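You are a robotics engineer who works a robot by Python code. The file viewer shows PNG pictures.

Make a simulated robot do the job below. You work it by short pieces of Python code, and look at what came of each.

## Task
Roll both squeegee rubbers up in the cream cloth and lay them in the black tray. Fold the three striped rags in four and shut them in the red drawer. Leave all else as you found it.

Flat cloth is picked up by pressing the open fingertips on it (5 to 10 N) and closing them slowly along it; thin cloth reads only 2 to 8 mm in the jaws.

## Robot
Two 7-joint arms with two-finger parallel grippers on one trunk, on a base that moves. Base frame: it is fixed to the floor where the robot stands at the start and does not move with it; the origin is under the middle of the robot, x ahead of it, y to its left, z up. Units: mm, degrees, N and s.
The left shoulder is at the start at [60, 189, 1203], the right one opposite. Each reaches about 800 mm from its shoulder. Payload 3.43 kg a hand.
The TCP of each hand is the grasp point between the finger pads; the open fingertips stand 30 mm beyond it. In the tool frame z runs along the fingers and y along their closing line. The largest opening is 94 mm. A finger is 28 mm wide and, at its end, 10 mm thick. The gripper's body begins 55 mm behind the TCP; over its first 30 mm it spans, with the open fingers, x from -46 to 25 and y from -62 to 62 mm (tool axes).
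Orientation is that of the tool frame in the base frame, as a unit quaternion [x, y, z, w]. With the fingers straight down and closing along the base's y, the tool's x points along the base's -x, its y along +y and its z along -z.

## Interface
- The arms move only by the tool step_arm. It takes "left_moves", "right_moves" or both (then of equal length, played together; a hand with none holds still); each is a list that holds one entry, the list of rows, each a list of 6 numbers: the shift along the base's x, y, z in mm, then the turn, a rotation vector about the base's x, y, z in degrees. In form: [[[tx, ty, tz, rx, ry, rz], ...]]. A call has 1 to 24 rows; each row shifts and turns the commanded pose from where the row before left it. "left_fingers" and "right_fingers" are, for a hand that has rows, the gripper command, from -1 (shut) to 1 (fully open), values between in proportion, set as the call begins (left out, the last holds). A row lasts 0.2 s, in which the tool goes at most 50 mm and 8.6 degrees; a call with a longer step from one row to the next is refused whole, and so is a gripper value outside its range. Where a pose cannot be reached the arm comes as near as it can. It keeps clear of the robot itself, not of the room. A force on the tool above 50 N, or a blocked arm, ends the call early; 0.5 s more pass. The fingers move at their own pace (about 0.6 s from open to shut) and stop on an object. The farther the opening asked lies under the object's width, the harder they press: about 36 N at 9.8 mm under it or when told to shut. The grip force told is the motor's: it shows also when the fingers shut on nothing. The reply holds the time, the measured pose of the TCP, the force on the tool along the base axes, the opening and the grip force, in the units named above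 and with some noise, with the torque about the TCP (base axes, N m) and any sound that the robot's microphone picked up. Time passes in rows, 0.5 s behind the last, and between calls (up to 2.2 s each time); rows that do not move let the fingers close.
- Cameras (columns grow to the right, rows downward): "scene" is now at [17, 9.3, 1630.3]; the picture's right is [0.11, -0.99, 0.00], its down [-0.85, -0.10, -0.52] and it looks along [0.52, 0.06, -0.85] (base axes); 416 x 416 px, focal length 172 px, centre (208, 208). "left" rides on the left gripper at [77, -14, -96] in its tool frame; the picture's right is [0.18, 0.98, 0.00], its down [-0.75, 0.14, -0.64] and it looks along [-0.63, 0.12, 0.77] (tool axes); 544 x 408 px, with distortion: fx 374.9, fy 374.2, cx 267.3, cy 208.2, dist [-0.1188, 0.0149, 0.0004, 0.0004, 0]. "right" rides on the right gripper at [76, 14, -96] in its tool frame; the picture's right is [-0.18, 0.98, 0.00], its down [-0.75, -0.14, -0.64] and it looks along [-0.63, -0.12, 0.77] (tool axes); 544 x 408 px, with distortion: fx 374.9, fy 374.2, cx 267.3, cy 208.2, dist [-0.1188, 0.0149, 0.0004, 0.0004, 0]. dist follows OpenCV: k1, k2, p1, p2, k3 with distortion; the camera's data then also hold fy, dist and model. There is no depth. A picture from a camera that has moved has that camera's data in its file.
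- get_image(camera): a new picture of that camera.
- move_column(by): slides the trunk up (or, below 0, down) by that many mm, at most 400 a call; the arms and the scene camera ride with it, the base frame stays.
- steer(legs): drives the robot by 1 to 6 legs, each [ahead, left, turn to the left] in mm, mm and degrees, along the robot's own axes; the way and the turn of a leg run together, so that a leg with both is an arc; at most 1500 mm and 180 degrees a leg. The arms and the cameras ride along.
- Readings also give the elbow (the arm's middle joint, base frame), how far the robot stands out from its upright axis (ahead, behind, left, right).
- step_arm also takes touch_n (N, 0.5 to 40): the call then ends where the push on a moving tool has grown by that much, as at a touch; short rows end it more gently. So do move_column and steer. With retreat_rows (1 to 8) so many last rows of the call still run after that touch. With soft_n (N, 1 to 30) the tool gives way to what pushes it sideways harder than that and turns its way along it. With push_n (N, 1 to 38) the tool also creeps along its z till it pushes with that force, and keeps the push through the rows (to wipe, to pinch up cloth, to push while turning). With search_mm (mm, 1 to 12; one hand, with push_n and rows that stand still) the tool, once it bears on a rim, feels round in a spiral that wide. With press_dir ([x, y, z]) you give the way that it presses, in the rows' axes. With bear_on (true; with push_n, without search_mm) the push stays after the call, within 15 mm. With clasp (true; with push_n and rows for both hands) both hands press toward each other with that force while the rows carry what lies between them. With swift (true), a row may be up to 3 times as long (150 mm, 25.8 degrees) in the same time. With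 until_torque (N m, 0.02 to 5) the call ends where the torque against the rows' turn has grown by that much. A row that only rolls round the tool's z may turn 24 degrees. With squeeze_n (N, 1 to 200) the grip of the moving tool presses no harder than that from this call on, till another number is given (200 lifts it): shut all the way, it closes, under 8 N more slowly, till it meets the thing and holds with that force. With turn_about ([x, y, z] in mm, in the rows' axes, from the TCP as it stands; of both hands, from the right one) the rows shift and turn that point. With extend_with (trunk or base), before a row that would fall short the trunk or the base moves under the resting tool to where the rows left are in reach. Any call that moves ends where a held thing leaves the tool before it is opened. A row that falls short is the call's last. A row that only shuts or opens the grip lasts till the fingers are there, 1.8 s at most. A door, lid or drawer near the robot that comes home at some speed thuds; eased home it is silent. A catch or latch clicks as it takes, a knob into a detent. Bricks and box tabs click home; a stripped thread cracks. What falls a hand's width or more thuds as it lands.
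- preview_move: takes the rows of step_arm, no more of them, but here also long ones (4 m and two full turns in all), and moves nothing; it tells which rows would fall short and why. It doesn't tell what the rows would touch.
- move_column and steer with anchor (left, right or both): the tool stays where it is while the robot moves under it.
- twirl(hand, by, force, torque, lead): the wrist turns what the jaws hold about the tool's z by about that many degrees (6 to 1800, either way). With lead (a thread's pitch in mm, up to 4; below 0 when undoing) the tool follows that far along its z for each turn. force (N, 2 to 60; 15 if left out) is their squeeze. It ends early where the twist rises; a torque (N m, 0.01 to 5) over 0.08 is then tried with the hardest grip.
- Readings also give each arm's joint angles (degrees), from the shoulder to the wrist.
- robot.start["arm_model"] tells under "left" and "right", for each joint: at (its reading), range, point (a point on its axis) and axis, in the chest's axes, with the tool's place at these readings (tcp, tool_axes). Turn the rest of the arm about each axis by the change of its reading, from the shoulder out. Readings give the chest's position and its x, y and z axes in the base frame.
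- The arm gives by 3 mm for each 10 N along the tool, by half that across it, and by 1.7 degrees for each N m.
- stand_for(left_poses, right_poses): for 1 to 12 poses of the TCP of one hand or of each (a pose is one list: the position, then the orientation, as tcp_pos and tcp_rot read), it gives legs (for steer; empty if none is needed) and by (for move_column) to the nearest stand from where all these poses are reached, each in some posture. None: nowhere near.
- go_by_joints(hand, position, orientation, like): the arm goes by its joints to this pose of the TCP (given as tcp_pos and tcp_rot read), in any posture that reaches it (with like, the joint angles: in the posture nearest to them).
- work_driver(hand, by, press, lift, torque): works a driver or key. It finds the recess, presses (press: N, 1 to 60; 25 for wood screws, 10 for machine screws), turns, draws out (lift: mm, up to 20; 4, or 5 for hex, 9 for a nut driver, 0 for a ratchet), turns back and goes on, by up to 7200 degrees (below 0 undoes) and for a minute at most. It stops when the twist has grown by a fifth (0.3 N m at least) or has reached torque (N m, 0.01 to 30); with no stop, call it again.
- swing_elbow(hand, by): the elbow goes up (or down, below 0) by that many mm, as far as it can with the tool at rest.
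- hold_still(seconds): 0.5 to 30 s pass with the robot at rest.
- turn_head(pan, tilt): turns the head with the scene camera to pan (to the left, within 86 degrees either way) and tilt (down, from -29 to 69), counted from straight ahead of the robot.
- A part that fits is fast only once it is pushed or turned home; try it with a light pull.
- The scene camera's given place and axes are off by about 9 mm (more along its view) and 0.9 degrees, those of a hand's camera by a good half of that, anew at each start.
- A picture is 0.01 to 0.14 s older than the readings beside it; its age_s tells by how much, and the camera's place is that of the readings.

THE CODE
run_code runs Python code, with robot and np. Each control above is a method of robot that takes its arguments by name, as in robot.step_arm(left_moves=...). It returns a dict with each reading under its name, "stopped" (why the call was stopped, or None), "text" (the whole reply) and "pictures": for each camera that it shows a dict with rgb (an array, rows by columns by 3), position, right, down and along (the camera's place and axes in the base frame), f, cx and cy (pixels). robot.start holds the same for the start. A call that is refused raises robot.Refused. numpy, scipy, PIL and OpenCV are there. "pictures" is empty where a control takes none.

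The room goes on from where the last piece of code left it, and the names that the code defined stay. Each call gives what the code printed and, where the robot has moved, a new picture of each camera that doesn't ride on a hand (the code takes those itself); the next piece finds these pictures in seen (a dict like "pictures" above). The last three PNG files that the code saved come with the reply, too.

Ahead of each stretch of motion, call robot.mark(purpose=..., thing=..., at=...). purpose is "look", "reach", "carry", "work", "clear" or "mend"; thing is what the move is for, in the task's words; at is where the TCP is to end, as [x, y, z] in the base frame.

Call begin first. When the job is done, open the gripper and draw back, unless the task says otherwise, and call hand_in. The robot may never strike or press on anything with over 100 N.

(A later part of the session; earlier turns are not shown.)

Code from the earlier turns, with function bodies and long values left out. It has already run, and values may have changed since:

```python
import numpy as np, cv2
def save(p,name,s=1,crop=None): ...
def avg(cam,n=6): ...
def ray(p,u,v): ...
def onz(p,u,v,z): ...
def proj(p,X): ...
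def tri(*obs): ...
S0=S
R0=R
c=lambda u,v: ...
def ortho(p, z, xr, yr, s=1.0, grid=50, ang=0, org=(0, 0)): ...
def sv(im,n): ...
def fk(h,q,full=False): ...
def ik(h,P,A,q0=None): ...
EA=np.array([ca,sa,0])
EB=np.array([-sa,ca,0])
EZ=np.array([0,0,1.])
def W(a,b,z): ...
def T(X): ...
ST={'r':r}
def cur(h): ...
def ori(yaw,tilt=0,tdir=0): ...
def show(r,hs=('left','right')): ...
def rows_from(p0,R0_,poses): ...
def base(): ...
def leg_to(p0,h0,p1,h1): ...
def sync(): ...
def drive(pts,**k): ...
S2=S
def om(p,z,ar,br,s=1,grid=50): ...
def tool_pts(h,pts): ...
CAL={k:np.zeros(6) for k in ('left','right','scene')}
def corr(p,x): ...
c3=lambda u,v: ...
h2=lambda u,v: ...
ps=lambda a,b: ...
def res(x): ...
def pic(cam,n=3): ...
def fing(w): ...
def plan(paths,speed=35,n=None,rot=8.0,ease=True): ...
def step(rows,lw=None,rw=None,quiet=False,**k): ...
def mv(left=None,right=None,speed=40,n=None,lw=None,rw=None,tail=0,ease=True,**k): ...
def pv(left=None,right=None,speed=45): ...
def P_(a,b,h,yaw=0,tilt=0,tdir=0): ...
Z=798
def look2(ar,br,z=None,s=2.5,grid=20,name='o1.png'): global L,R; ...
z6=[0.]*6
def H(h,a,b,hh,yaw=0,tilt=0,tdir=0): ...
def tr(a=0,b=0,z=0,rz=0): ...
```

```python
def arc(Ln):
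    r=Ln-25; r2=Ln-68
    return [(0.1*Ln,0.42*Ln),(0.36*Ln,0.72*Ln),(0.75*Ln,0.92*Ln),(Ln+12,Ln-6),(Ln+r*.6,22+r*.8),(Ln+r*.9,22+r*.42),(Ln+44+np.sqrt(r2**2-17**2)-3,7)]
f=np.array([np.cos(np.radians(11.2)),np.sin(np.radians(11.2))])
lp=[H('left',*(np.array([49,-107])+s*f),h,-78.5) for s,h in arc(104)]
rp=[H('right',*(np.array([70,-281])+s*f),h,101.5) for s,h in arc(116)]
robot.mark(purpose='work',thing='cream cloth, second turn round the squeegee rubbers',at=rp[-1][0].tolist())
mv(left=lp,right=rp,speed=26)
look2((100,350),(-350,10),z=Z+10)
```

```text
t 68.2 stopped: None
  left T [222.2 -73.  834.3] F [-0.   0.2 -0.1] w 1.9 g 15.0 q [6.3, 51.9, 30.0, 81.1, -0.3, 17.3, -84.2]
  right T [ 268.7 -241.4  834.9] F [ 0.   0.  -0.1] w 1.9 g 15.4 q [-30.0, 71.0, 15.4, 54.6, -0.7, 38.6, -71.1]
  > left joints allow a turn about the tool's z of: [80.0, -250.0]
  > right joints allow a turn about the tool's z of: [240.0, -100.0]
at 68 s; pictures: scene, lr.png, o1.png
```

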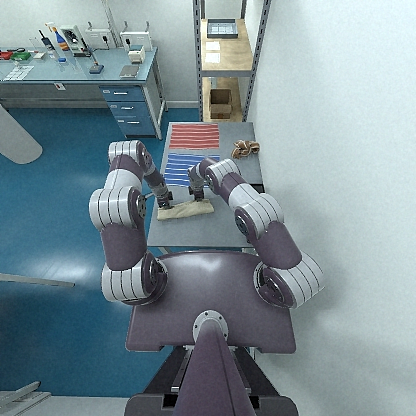

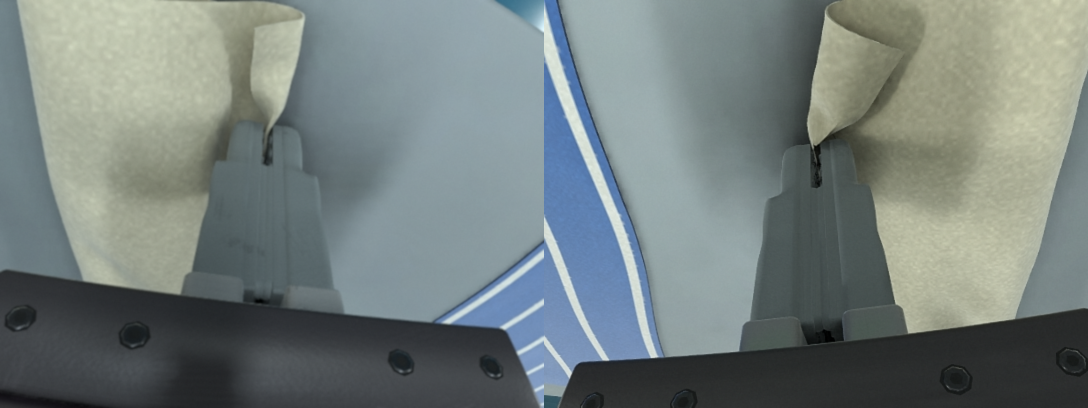

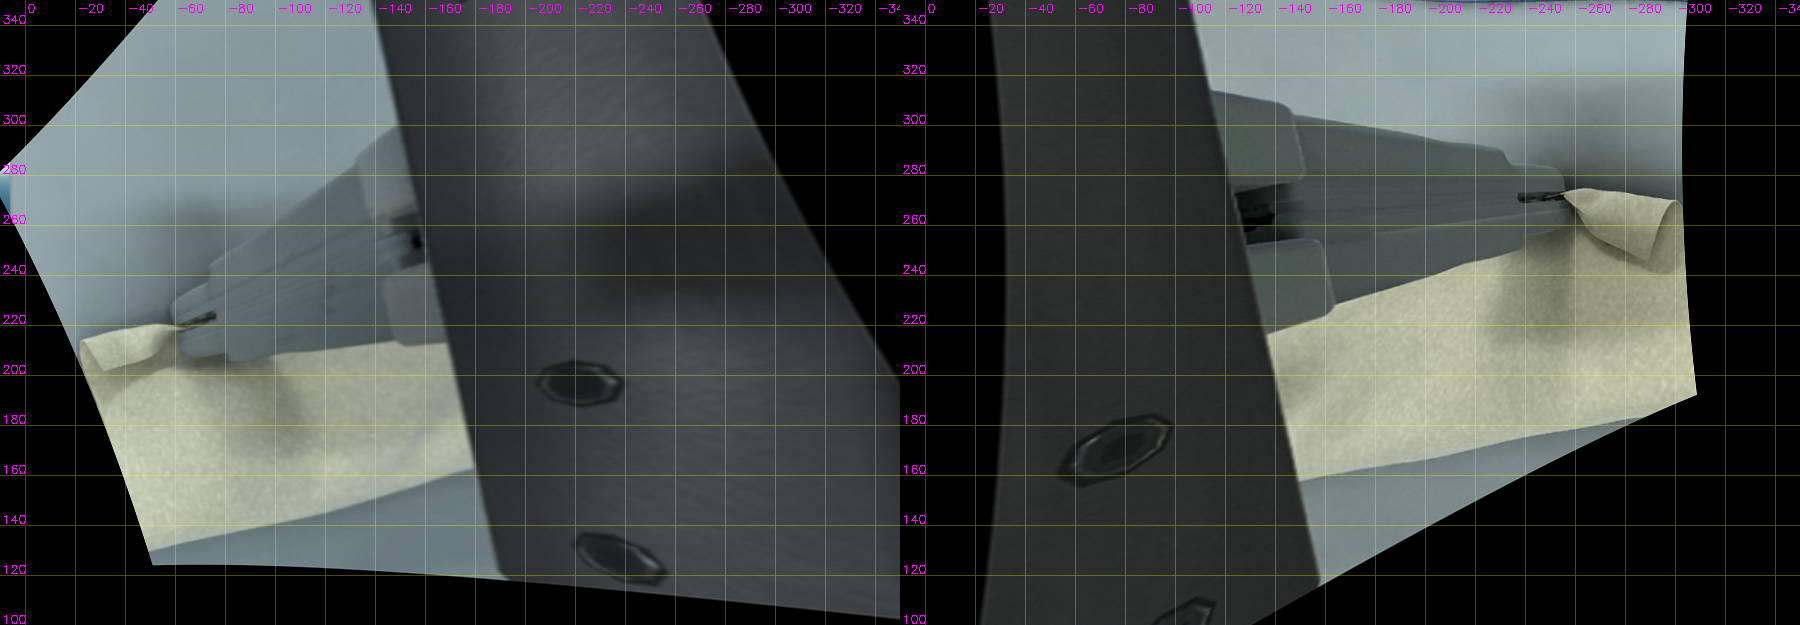

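```python
step({'left':[tr(7,1.4,0),tr(7,1.4,-1)],'right':[tr(4,.8,0),tr(4,.8,-1)]})
robot.mark(purpose='clear',thing='cream cloth',at=W(280,-240,Z+90).tolist())
step({'left':[tr(3,.6,2),tr(6,1.2,2),tr(4,.8,22)],'right':[tr(3,.6,2),tr(6,1.2,2),tr(4,.8,22)]},lw=22,rw=22)
robot.mark(purpose='reach',thing='cream cloth roll',at=W(192,-182,Z+34).tolist())
mv(left=[H('left',240,-20,80,-82),H('left',200,55,130,-88)],right=[H('right',255,-215,65,101.5),H('right',193,-182,75,101.5)],rw=72,lw=30)
look2((100,350),(-350,10),z=Z+12)
S=pic('scene',6); sv(np.hstack([om(S,Z+12,(0,420),(-360,0),2,20),om(S,Z+20,(0,420),(-660,-420),2,20)]),'o2.png')
```

```text
t 68.9 stopped: None
  left T [236.  -69.8 833.4] F [-0.2  0.1  0. ] w 1.9 g 14.3 q [6.5, 54.0, 28.3, 78.2, -0.2, 19.9, -84.5]
  right T [ 276.6 -239.6  833.6] F [-0.4 -0.1 -0.3] w 1.9 g 15.1 q [-29.7, 73.3, 13.8, 52.0, -0.7, 40.6, -71.4]
  > left joints allow a turn about the tool's z of: [80.0, -250.0]
  > right joints allow a turn about the tool's z of: [240.0, -100.0]
t 70.7 stopped: None
  left T [248.9 -66.9 859.4] F [-0.1  0.2  0.1] w 22.1 g 0.0 q [6.7, 51.6, 26.6, 78.3, -0.1, 23.9, -84.8]
  right T [ 288.6 -237.1  860.1] F [ 0.3 -0.  -0.4] w 22.1 g 0.1 q [-29.3, 72.0, 12.0, 51.2, -0.7, 44.6, -71.9]
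  > left joints allow a turn about the tool's z of: [80.0, -250.0]
  > right joints allow a turn about the tool's z of: [240.0, -100.0]
t 72.4 stopped: None
  left T [200.4  54.6 960. ] F [-0.2  0.1  0.1] w 30.1 g 0.0 q [24.4, 34.3, 25.7, 89.9, -0.4, 29.7, -112.3]
  right T [ 193.1 -182.5  903.5] F [ 0.4  0.1 -0.5] w 72.3 g 0.1 q [-40.3, 54.2, 20.0, 68.9, 0.1, 36.7, -60.8]
  > left joints allow a turn about the tool's z of: [60.0, -280.0]
  > right joints allow a turn about the tool's z of: [230.0, -110.0]
at 72 s; pictures: scene, lr.png, o1.png, o2.png
```

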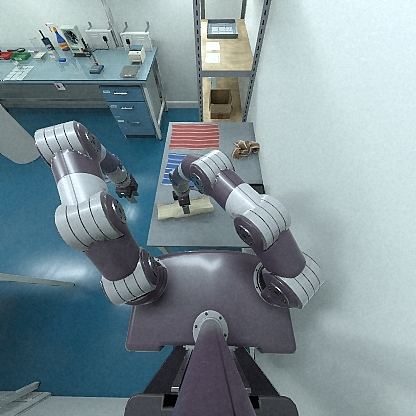

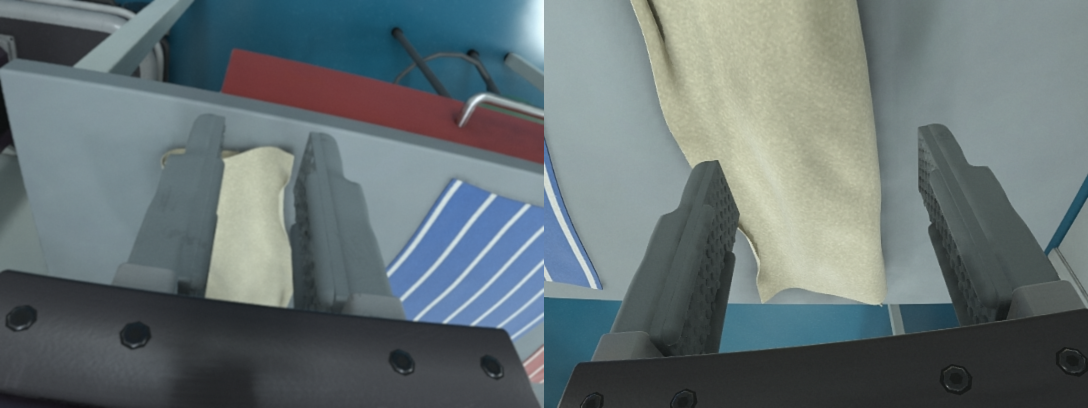

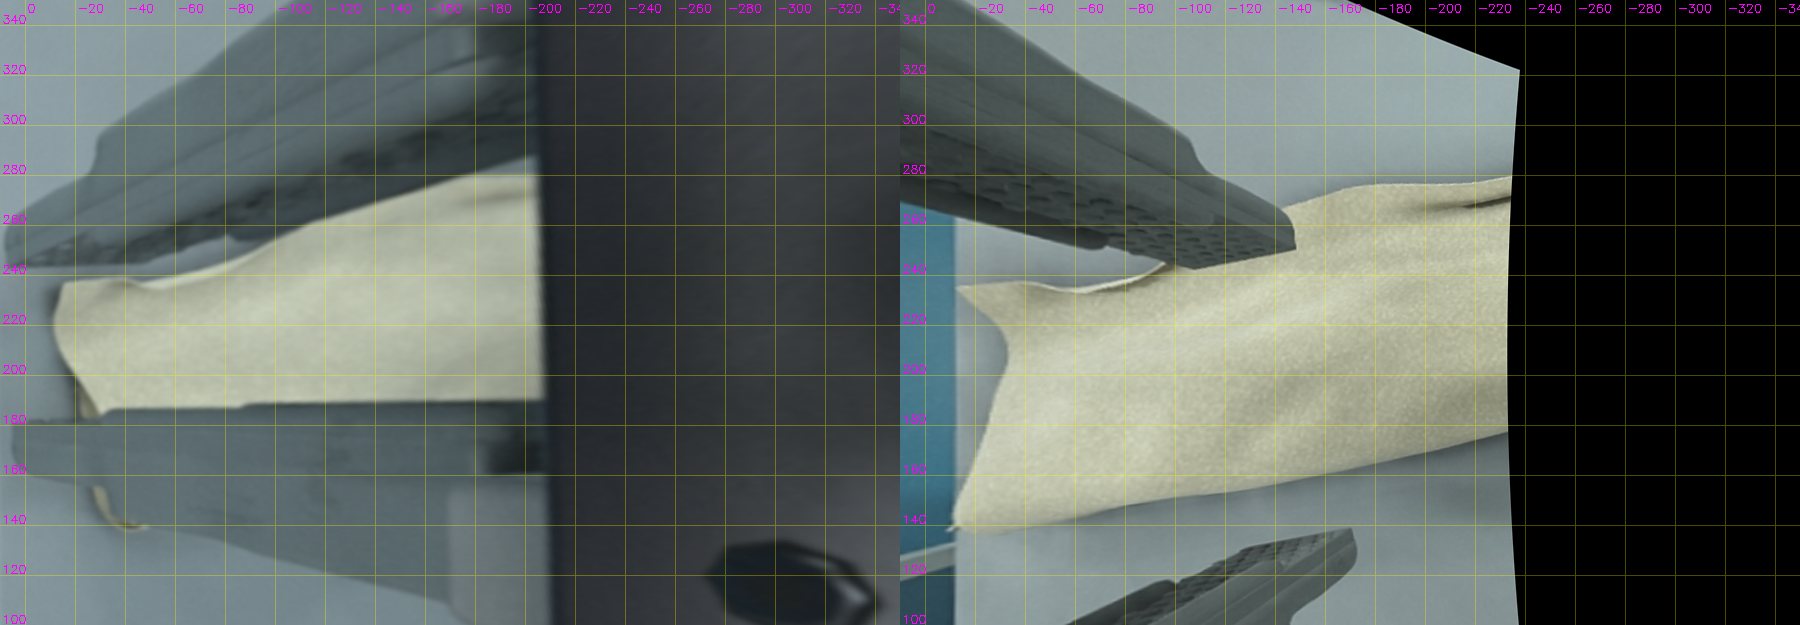

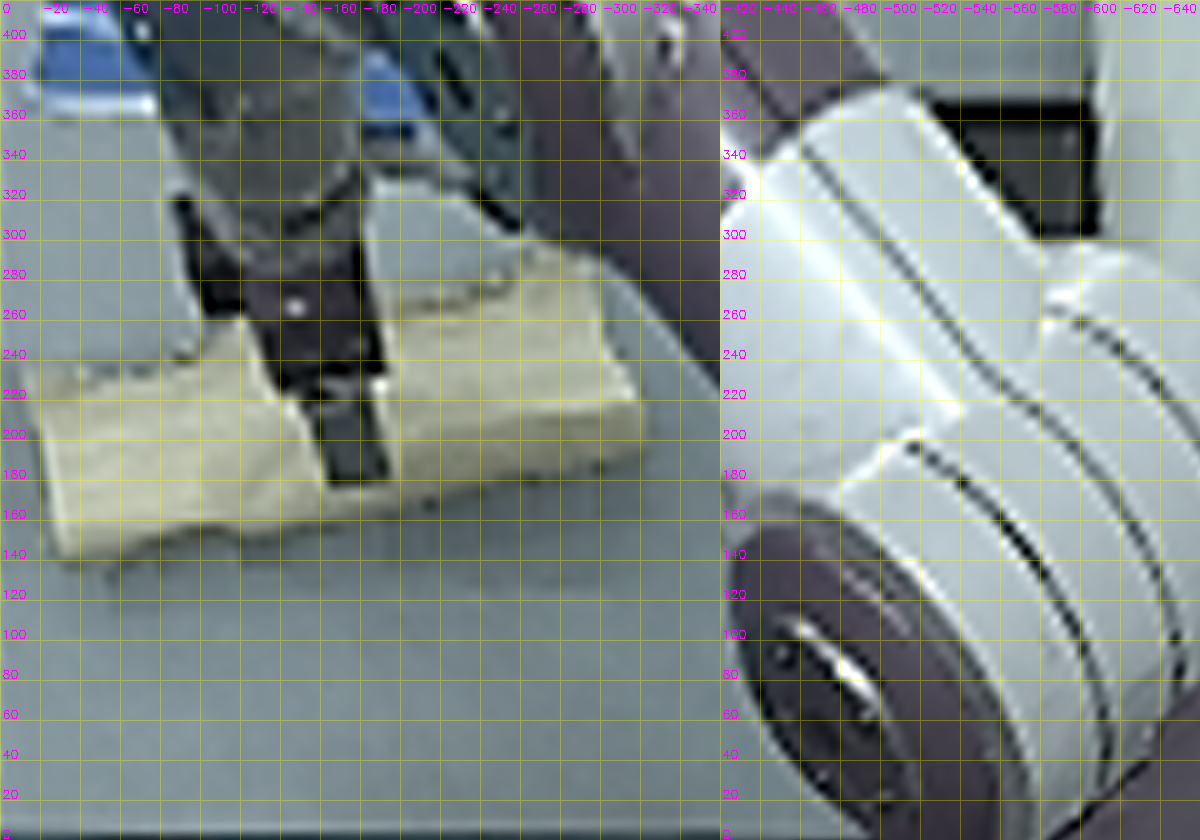

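```python
mv(right=[H('right',192,-176,12,101)],speed=28)
mv(right=[H('right',192,-176,4.5,101)],n=2,ease=False,touch_n=3)
step({'right':[z6]*4},rw=0,squeeze_n=30)
look2((100,350),(-350,10),z=Z+12)
sv(np.hstack([om(corr(R0,CAL['right']),Z+20,(0,420),(-660,-420),2,20),om(corr(S2,CAL['scene']),Z+20,(0,420),(-660,-420),2,20),om(corr(S0,CAL['scene']),Z+20,(0,420),(-660,-420),2,20)]),'o2.png')
```

```text
t 73.7 stopped: None
  right T [ 191.9 -176.3  839.6] F [ 0.   0.  -0.2] w 72.3 g 0.0 q [-41.0, 64.8, 19.8, 61.6, 0.1, 33.8, -60.3]
  > right joints allow a turn about the tool's z of: [230.0, -110.0]
t 74.4 stopped: None
  right T [ 192.  -175.9  833. ] F [0.1 0.  0. ] w 72.3 g 0.1 q [-41.0, 65.5, 20.1, 61.3, 0.2, 32.4, -59.9]
  > right joints allow a turn about the tool's z of: [230.0, -110.0]
t 76.2 stopped: None
  right T [ 192.5 -175.6  833.8] F [ 0.3 -0.   2.7] w 42.6 g 28.6 q [-41.1, 65.6, 19.9, 61.1, -0.2, 32.9, -59.3]
  > right joints allow a turn about the tool's z of: [230.0, -110.0]
at 76 s; pictures: scene, lr.png, o1.png, o2.png
```

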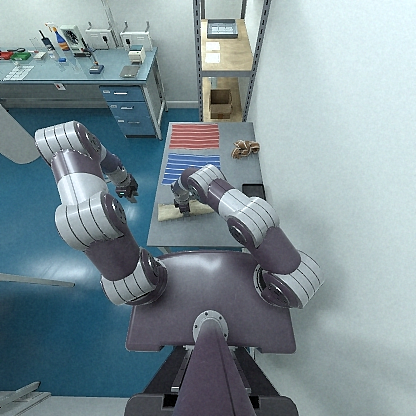

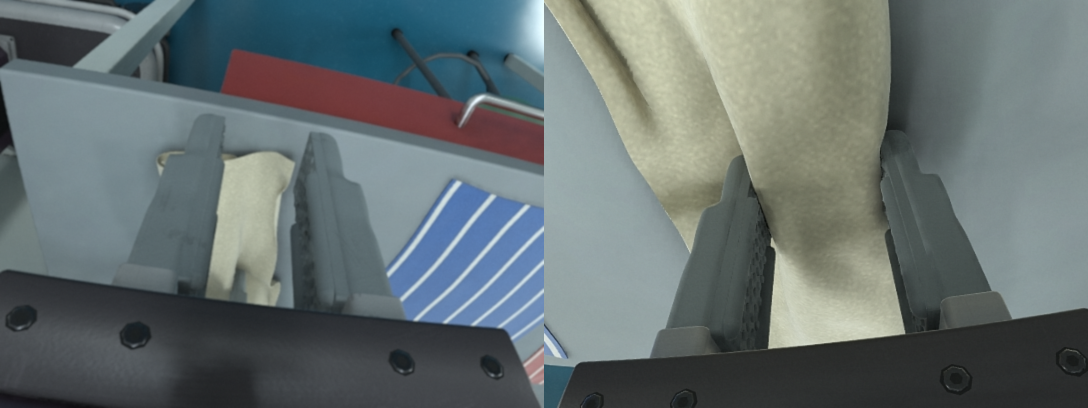

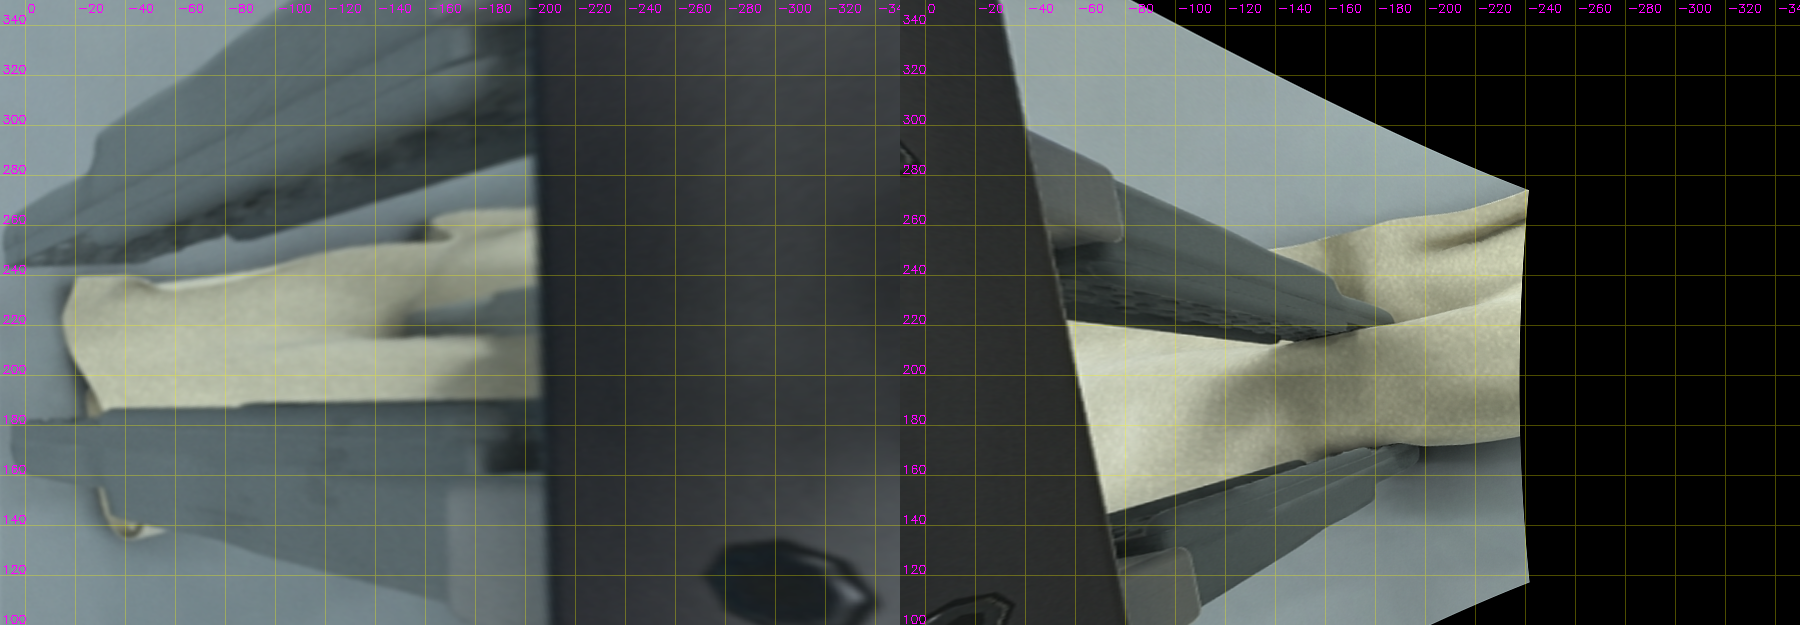

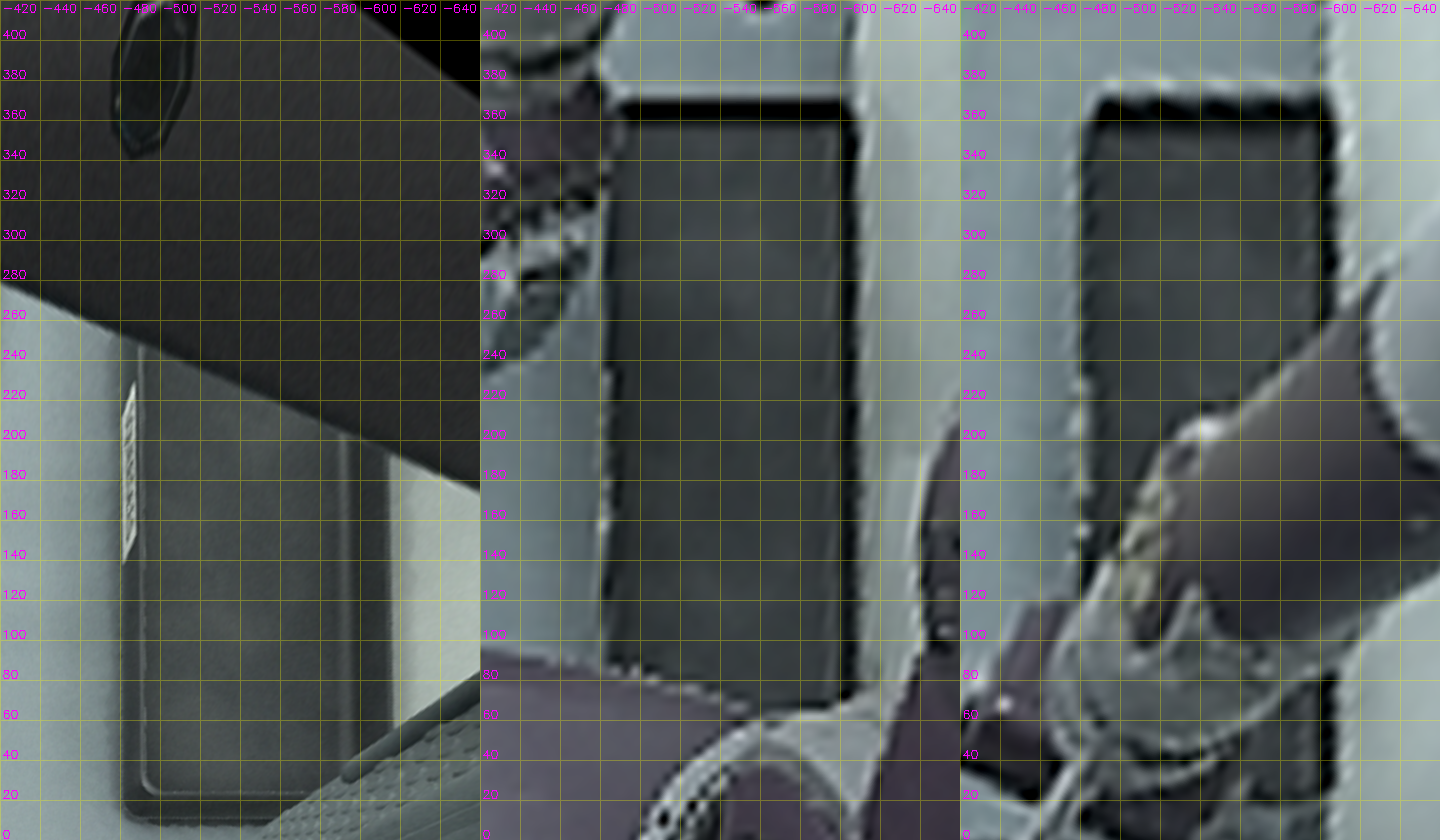

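```python
robot.mark(purpose='carry',thing='cream cloth roll with both squeegee rubbers',at=W(183,-550,Z+40).tolist())
rp=[H('right',194,-182,55,98),H('right',195,-280,78,50),H('right',184,-400,72,0,6,-90)]
pv(right=rp+[H('right',183,-470,42,0,10,-90),H('right',183,-553,12,0,10,-90)])
mv(right=rp,speed=35)
R=pic('right'); L=pic('left'); S=pic('scene',6)
save(R,'r.png',1.5); save(L,'l.png',1.5)
sv(om(S,Z+60,(0,420),(-660,-250),2,20),'o2.png')
```

```text
19 every row is in reach
t 79.8 stopped: None
  right T [ 183.8 -397.2  898.9] F [-0.1  0.3 -1.9] w 42.6 g 28.7 q [-18.3, 36.3, 35.2, 89.6, -15.3, 21.4, 32.4]
  > right joints allow a turn about the tool's z of: [140.0, -210.0]
at 80 s; pictures: scene, r.png, l.png, o2.png
```

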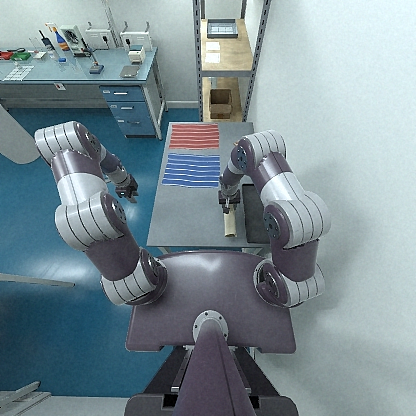

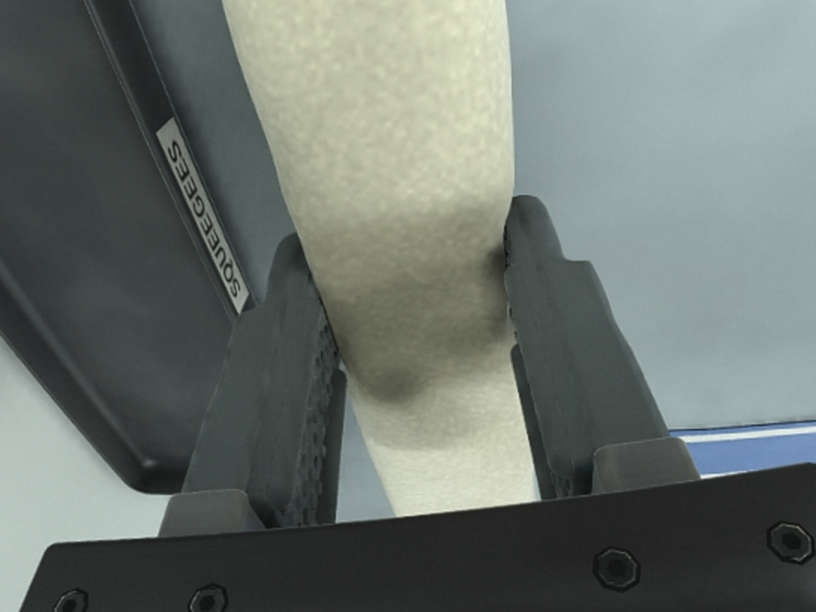

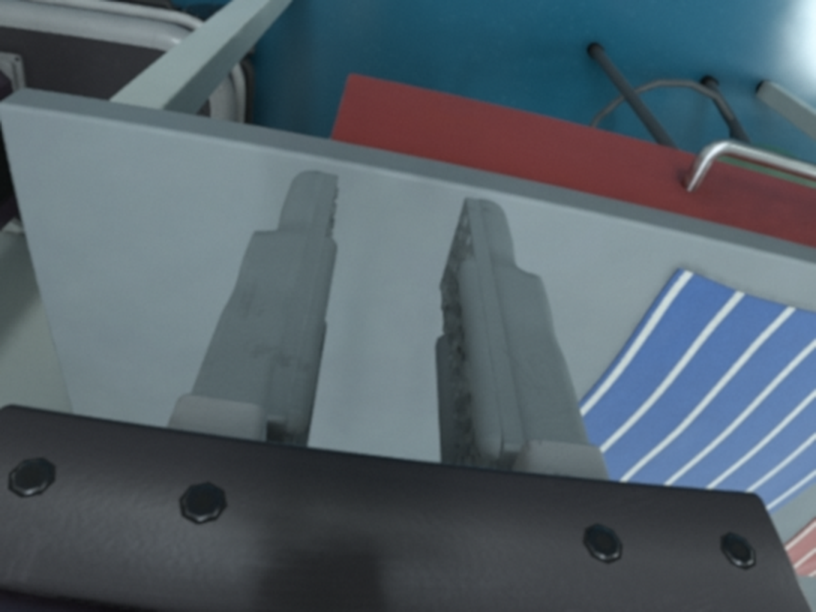

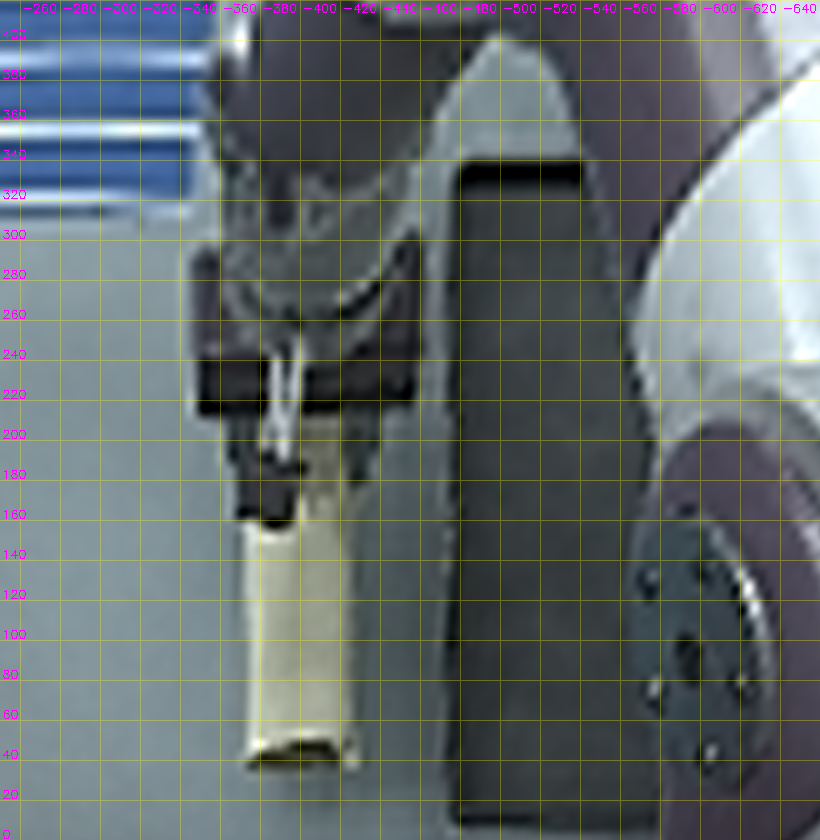

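```python
rp=[H('right',184,-440,48,0,7,-90),H('right',185,-490,44,0,7,-90),H('right',185,-526,42,0,7,-90),H('right',185,-543,28,0,5,-90),H('right',185,-554,17,0,3,-90)]
mv(right=rp,speed=20)
print(ST['r']['right_force'])
mv(right=[H('right',185,-560,3,0,2,-90)],n=5,ease=False,touch_n=3)
R=pic('right'); S=pic('scene',6)
save(R,'r.png',1.5)
sv(om(S,Z+20,(0,420),(-660,-400),2,20),'o2.png')
```

```text
t 83.0 stopped: None
  right T [ 185.4 -552.5  844.7] F [ 0.   0.  -1.9] w 42.6 g 28.3 q [7.5, 46.1, 32.6, 90.7, -16.3, 10.3, 8.9]
  > right joints allow a turn about the tool's z of: [170.0, -200.0]
[0.0, 0.0, -1.9]
t 84.3 stopped: stopped in row 4 (right hand): the force on the tool changed by as much as was asked; the commanded pose now lies on the row's line, as far along as the tool got
  right T [ 185.2 -554.3  840. ] F [-0.5  0.4 -0.3] w 42.6 g 29.0 q [7.8, 47.1, 32.4, 90.3, -16.1, 10.1, 8.3]
  > right joints allow a turn about the tool's z of: [170.0, -190.0]
  > stopped in row 4 (right hand): the force on the tool changed by as much as was asked; the commanded pose now lies on the row's line, as far along as the tool got
at 84 s; pictures: scene, r.png, o2.png
```

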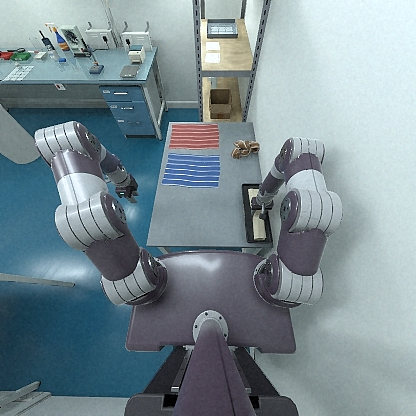

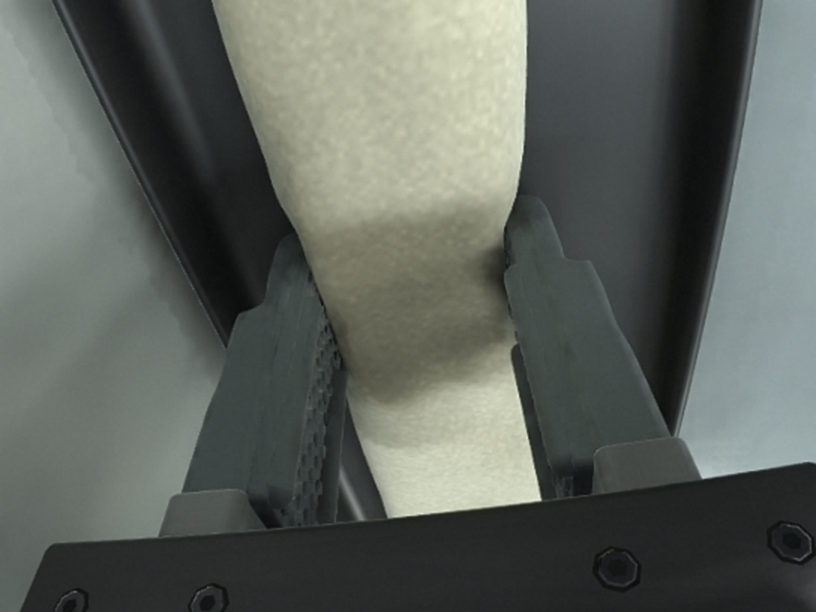

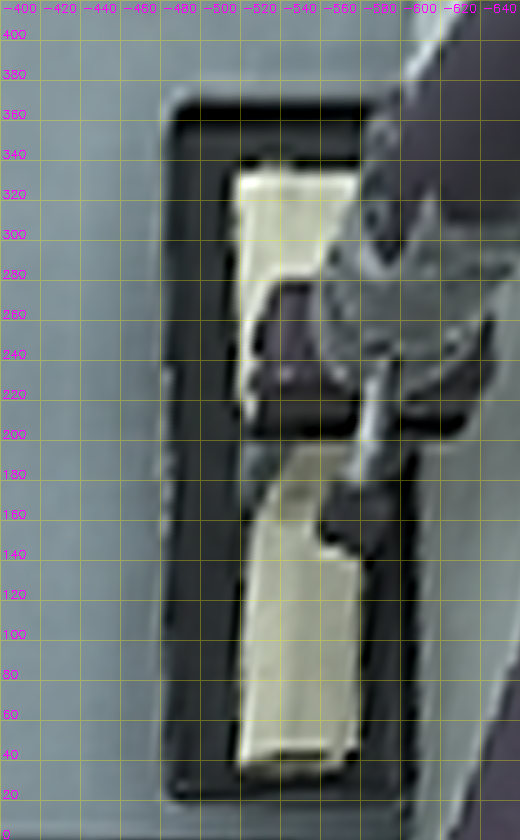

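```python
robot.mark(purpose='clear',thing='cream cloth roll',at=W(200,-530,Z+150).tolist())
step({'right':[z6]*2},rw=60)
mv(right=[H('right',185,-553,50,0,2,-90),H('right',190,-530,130,0)],speed=35)
R=pic('right'); S=pic('scene',6)
save(R,'r.png',1.5)
sv(np.hstack([om(S,Z+20,(0,420),(-660,-400),2,20),om(R,Z+20,(0,420),(-660,-400),2,20)]),'o2.png')
for P,uvs in ((L,[(595/1.5,47/1.5),(710/1.5,80/1.5),(765/1.5,88/1.5)]),): print([T(onz(P,u,v,0)) for u,v in uvs])
```

```text
t 85.4 stopped: None
  right T [ 186.2 -554.2  840.7] F [-0.2 -0.2  0. ] w 59.5 g 0.1 q [8.1, 47.8, 31.2, 90.8, -13.3, 10.1, 5.3]
  > right joints allow a turn about the tool's z of: [170.0, -190.0]
t 86.9 stopped: None
  right T [ 189.3 -529.8  957.3] F [ 0.  -0.1 -0.8] w 59.5 g 0.0 q [5.4, 30.3, 25.2, 102.7, -0.5, 21.6, -4.6]
  > right joints allow a turn about the tool's z of: [170.0, -160.0]
[array([577.3, -41. ,   0. ]), array([817.3, -37.4,   0. ]), array([933.9, -19.5,   0. ])]
at 87 s; pictures: scene, r.png, o2.png
```

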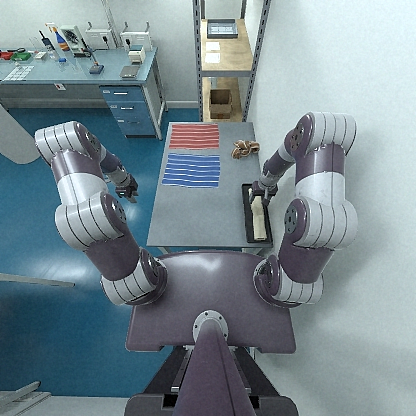

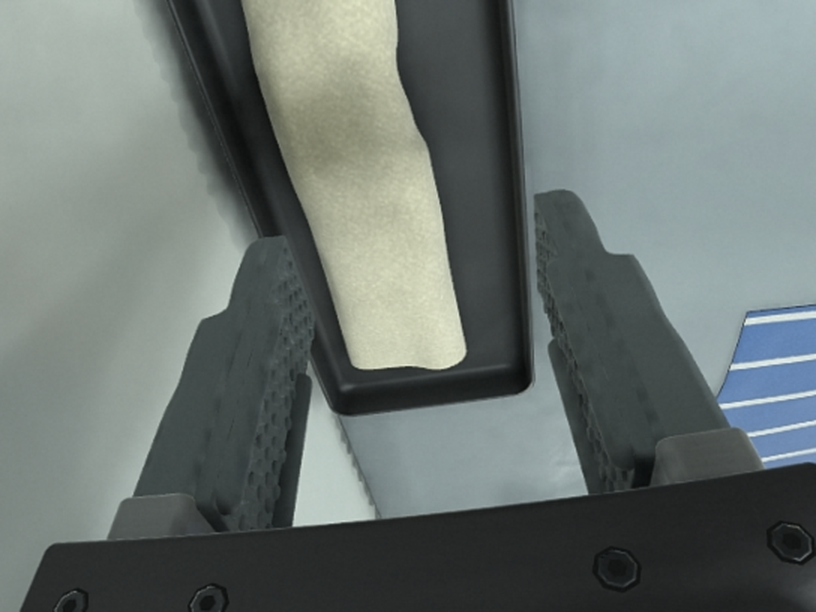

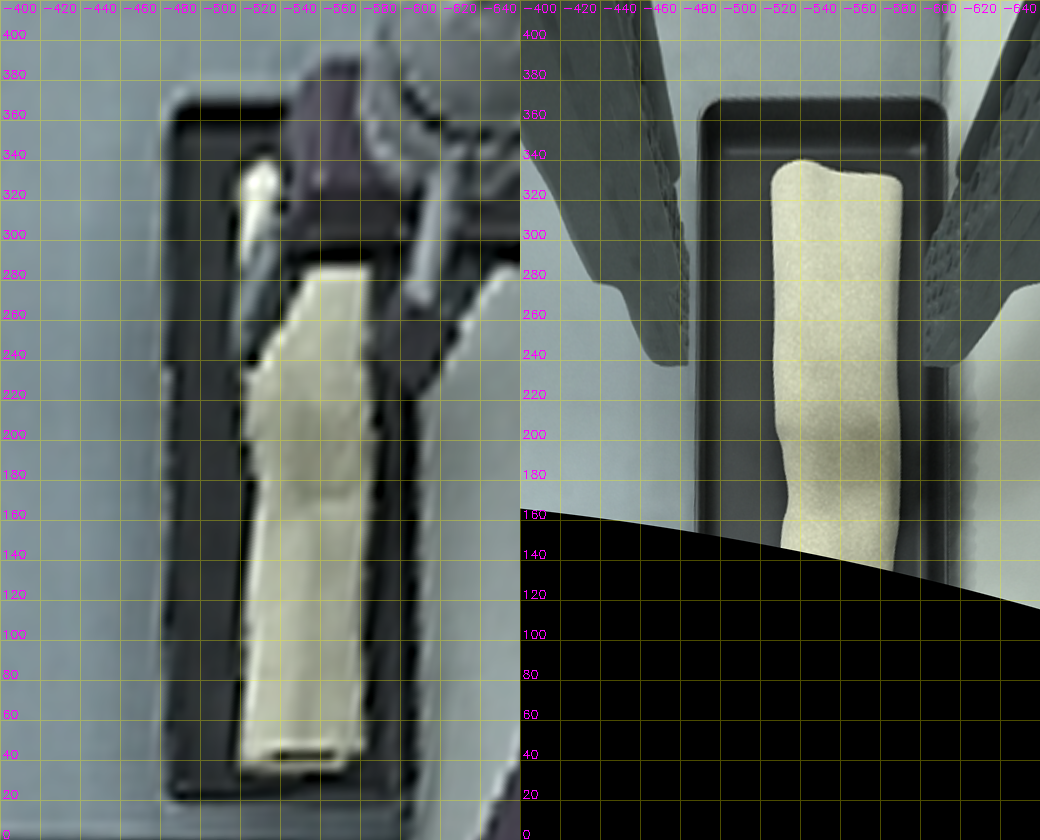

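```python
robot.mark(purpose='reach',thing='brown striped rag',at=W(600,-520,Z+130).tolist())
drive([(-45,-305,0)])
Ra=pic('right'); Sa=pic('scene',8)
mv(right=[H('right',490,-526,125,0,2,0),H('right',590,-522,110,0,6,0)],rw=94)
Rb=pic('right')
save(Ra,'ra.png',2); save(Rb,'r.png',2)
sv(om(Rb,Z+15,(520,780),(-660,-400),4,20),'o2.png')
```

```text
t 89.1 stopped: None
  left T [389.8  52.1 960.5] F [-0.1  0.2 -0.4] w 30.1 g 0.1 q [24.5, 34.4, 25.7, 89.8, -0.5, 29.8, -112.2]
  right T [ 376.9 -531.9  957.5] F [ 0.  -0.1  0. ] w 59.5 g 0.1 q [5.4, 30.3, 25.2, 102.8, -0.5, 21.6, -4.7]
base [ -46.9 -305.     0. ] -0.1999999999999993
t 91.1 stopped: None
  right T [ 587.2 -522.2  937.6] F [ 0.1 -0.  -0.4] w 93.6 g 0.0 q [2.6, 68.7, 5.2, 51.4, 0.4, 48.6, -2.9]
  > right joints allow a turn about the tool's z of: [170.0, -170.0]
at 91 s; pictures: scene, ra.png, r.png, o2.png
```

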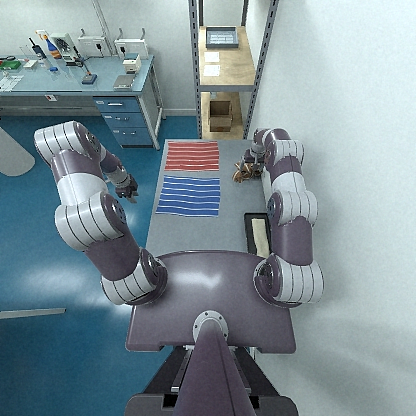

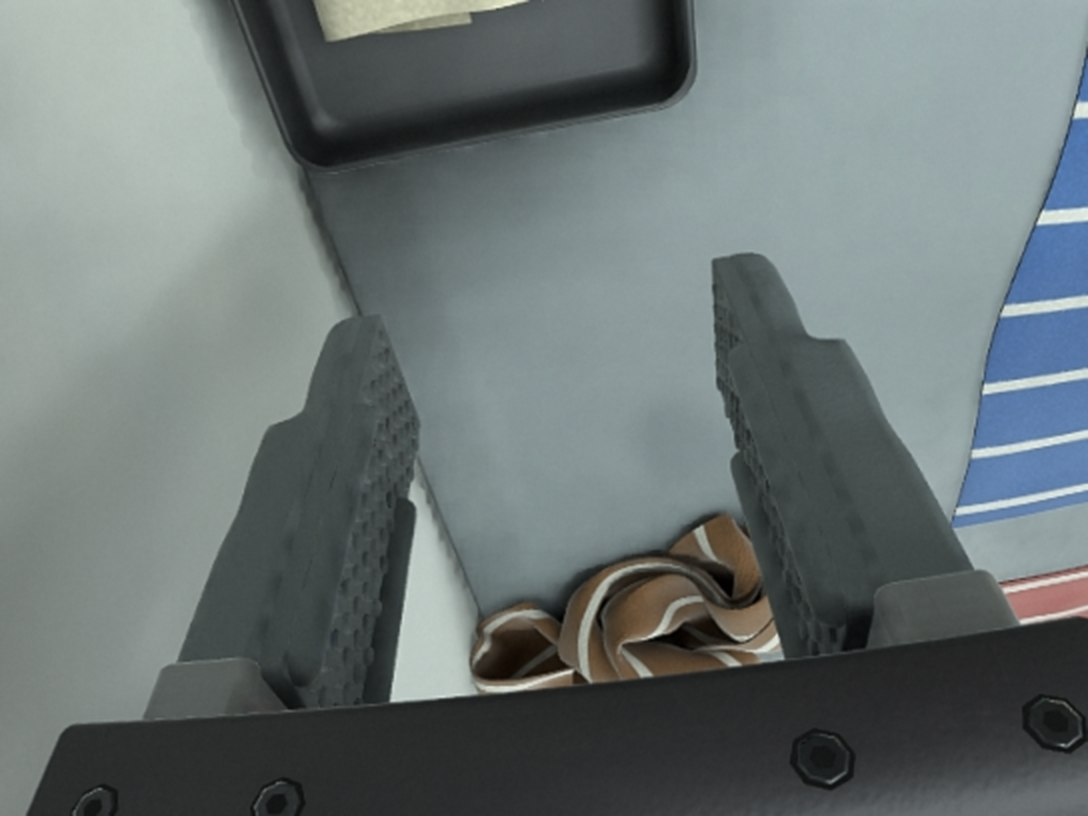

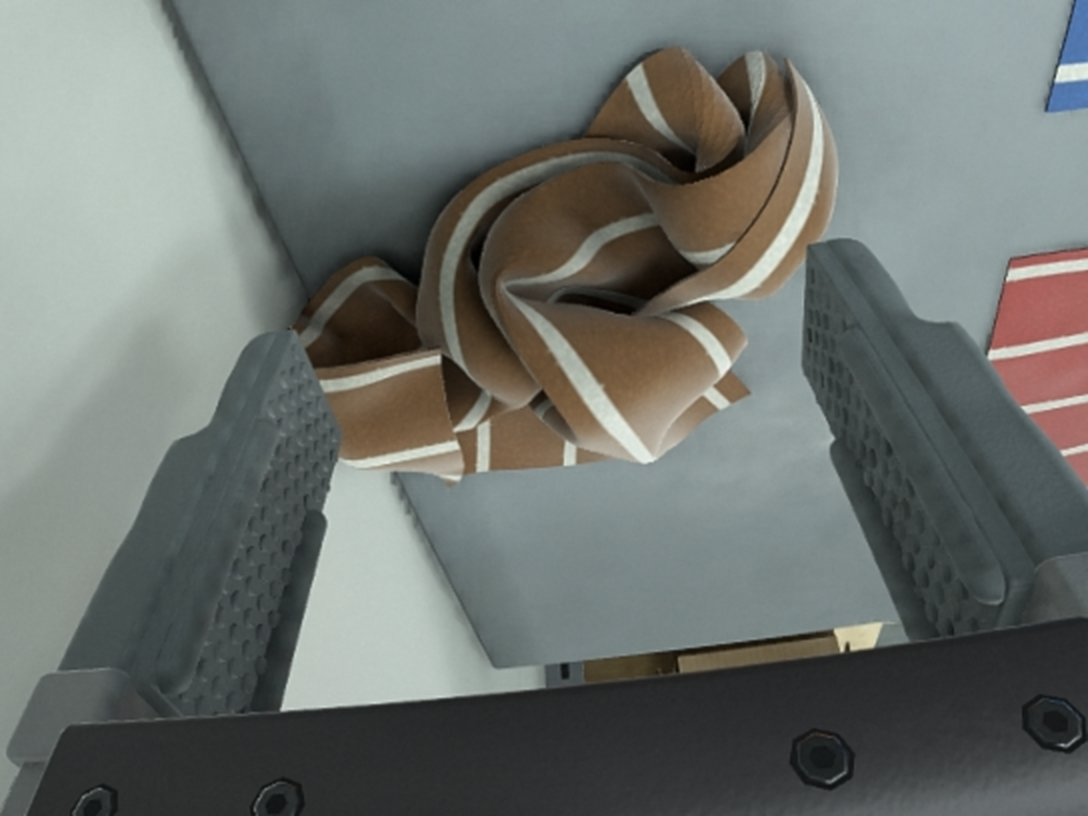

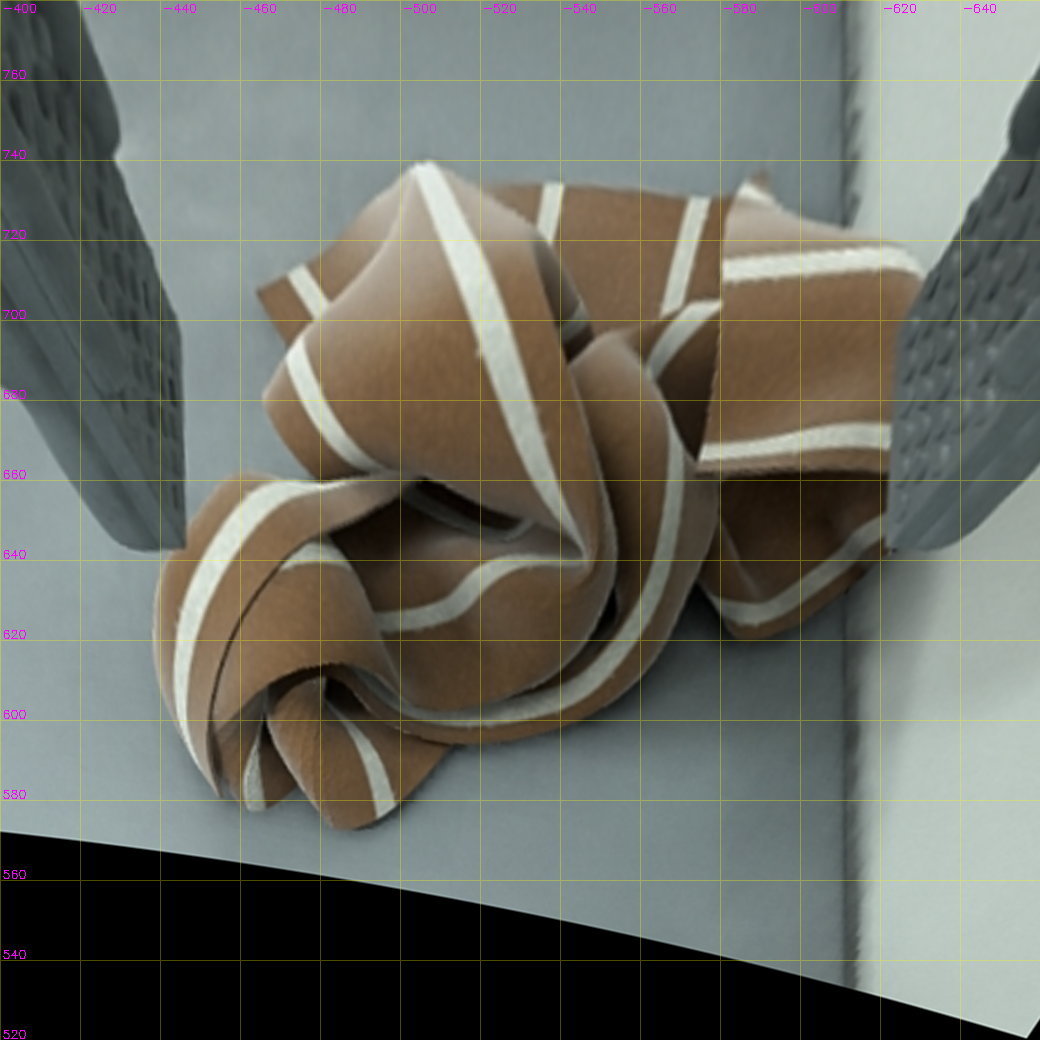

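```python
R0c=corr(R0,CAL['right'])
print('skirting foot',[T(onz(R0c,u/2,v/2,0)) for u,v in ((402,0),(570,226))],'top',[T(onz(R0c,u/2,v/2,80)) for u,v in ((368,0),(552,238))])
rp=[H('right',585,-530,105,-60,25,-20),H('right',598,-556,85,-120,45,-30)]
pv(right=rp+[H('right',665,-592,34,-120,45,-30)])
sv(om(Sa,Z+35,(520,780),(-660,-400),3,20),'o2.png')
```

```text
skirting foot [array([ -71.5, -614. ,    0. ]), array([ 313.7, -614.7,    0. ])] top [array([ -98.1, -628.2,   80. ]), array([ 282.3, -627.1,   80. ])]
20 right hand would fall short: row 18 (row 18: joint 4, 7 at its end (1 is at the shoulder); short by 19.0 mm and 3.0 degrees; another posture of the arm reaches the last pose; with extend_with the robot looks for a place from which the rows are in reach)
at 91 s; pictures: scene, o2.png
```

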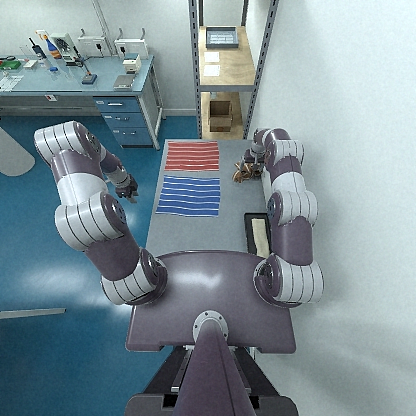

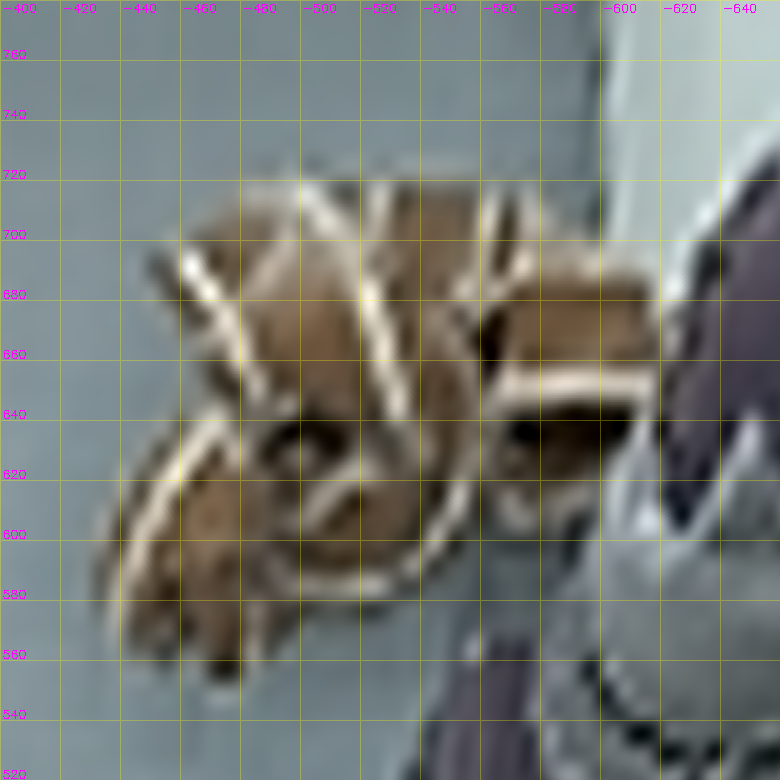

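```python
def chest():
    r=ST['r']; return np.array(r['chest position']),np.array(r['chest axes']).T
def ikw(h,pose,q0=None):
    c,A=chest(); q,e=ik(h,A.T@(pose[0]-c),A.T@pose[1].as_matrix(),q0 if q0 is not None else ST['r'][h+'_joint angles']); return q,e
for hd,tl in ((-10,45),(-12,50),(-15,50),(-15,40),(-20,40)):
    rp=[H('right',585,-535,105,-55,25,hd),H('right',598,-567,85,-90+hd,tl,hd),H('right',668,-581,34,-90+hd,tl,hd)]
    q=None
    for p in rp: q,e=ikw('right',p,q)
    print(hd,tl,q,e); pv(right=rp)
```

```text
-10 45 [ 6.4 72.6 25.  45.8 16.8 -8.8 76. ] 0.00020364249794331706
17 every row is in reach
-12 50 [  5.5  71.1  31.4  42.8  18.1 -16.   76.7] 0.0001225143070373057
17 right hand would fall short: row 15 (row 15: joint 4, 7 at its end (1 is at the shoulder); short by 8.0 mm and 2.0 degrees; another posture of the arm reaches the last pose; with extend_with the robot looks for a place from which the rows are in reach)
-15 50 [  4.4  71.8  30.3  43.3  28.9 -16.9  69. ] 0.00015984523116917233
18 right hand would fall short: row 15, 16 (row 15: joint 3, 4, 7 at its end (1 is at the shoulder); short by 4.0 mm and 3.0 degrees; another posture of the arm reaches the last pose; with extend_with the robot looks for a place from which the rows are in reach)
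-15 40 [ 5.  83.5 -1.1 60.7 67.  -6.9 30.8] 0.0014360765770761582
17 every row is in reach
-20 40 [  3.6  84.1  -1.3  59.4  83.9 -10.5  18.9] 0.0011203229715727764
18 every row is in reach
at 91 s; pictures: scene
```

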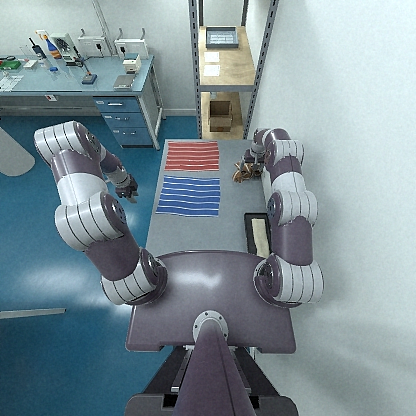

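```python
robot.mark(purpose='reach',thing='corner of the brown striped rag',at=W(648,-577,Z+55).tolist())
rp=[H('right',600,-535,105,-55,18,-8),H('right',622,-568,80,-99,33,-9)]
pv(right=rp+[H('right',665,-580,30,-99,33,-9)])
mv(right=rp,rw=40)
Rc=pic('right'); save(Rc,'r.png',2)
```

```text
16 every row is in reach
t 94.3 stopped: None
  right T [ 605.4 -565.4  903.2] F [-1.6 -0.6  0.7] w 39.7 g 0.1 q [6.1, 55.9, 28.8, 58.3, -18.0, 4.5, 110.1]
  > right joints allow a turn about the tool's z of: [70.0, -360.0]
at 94 s; pictures: scene, r.png
```

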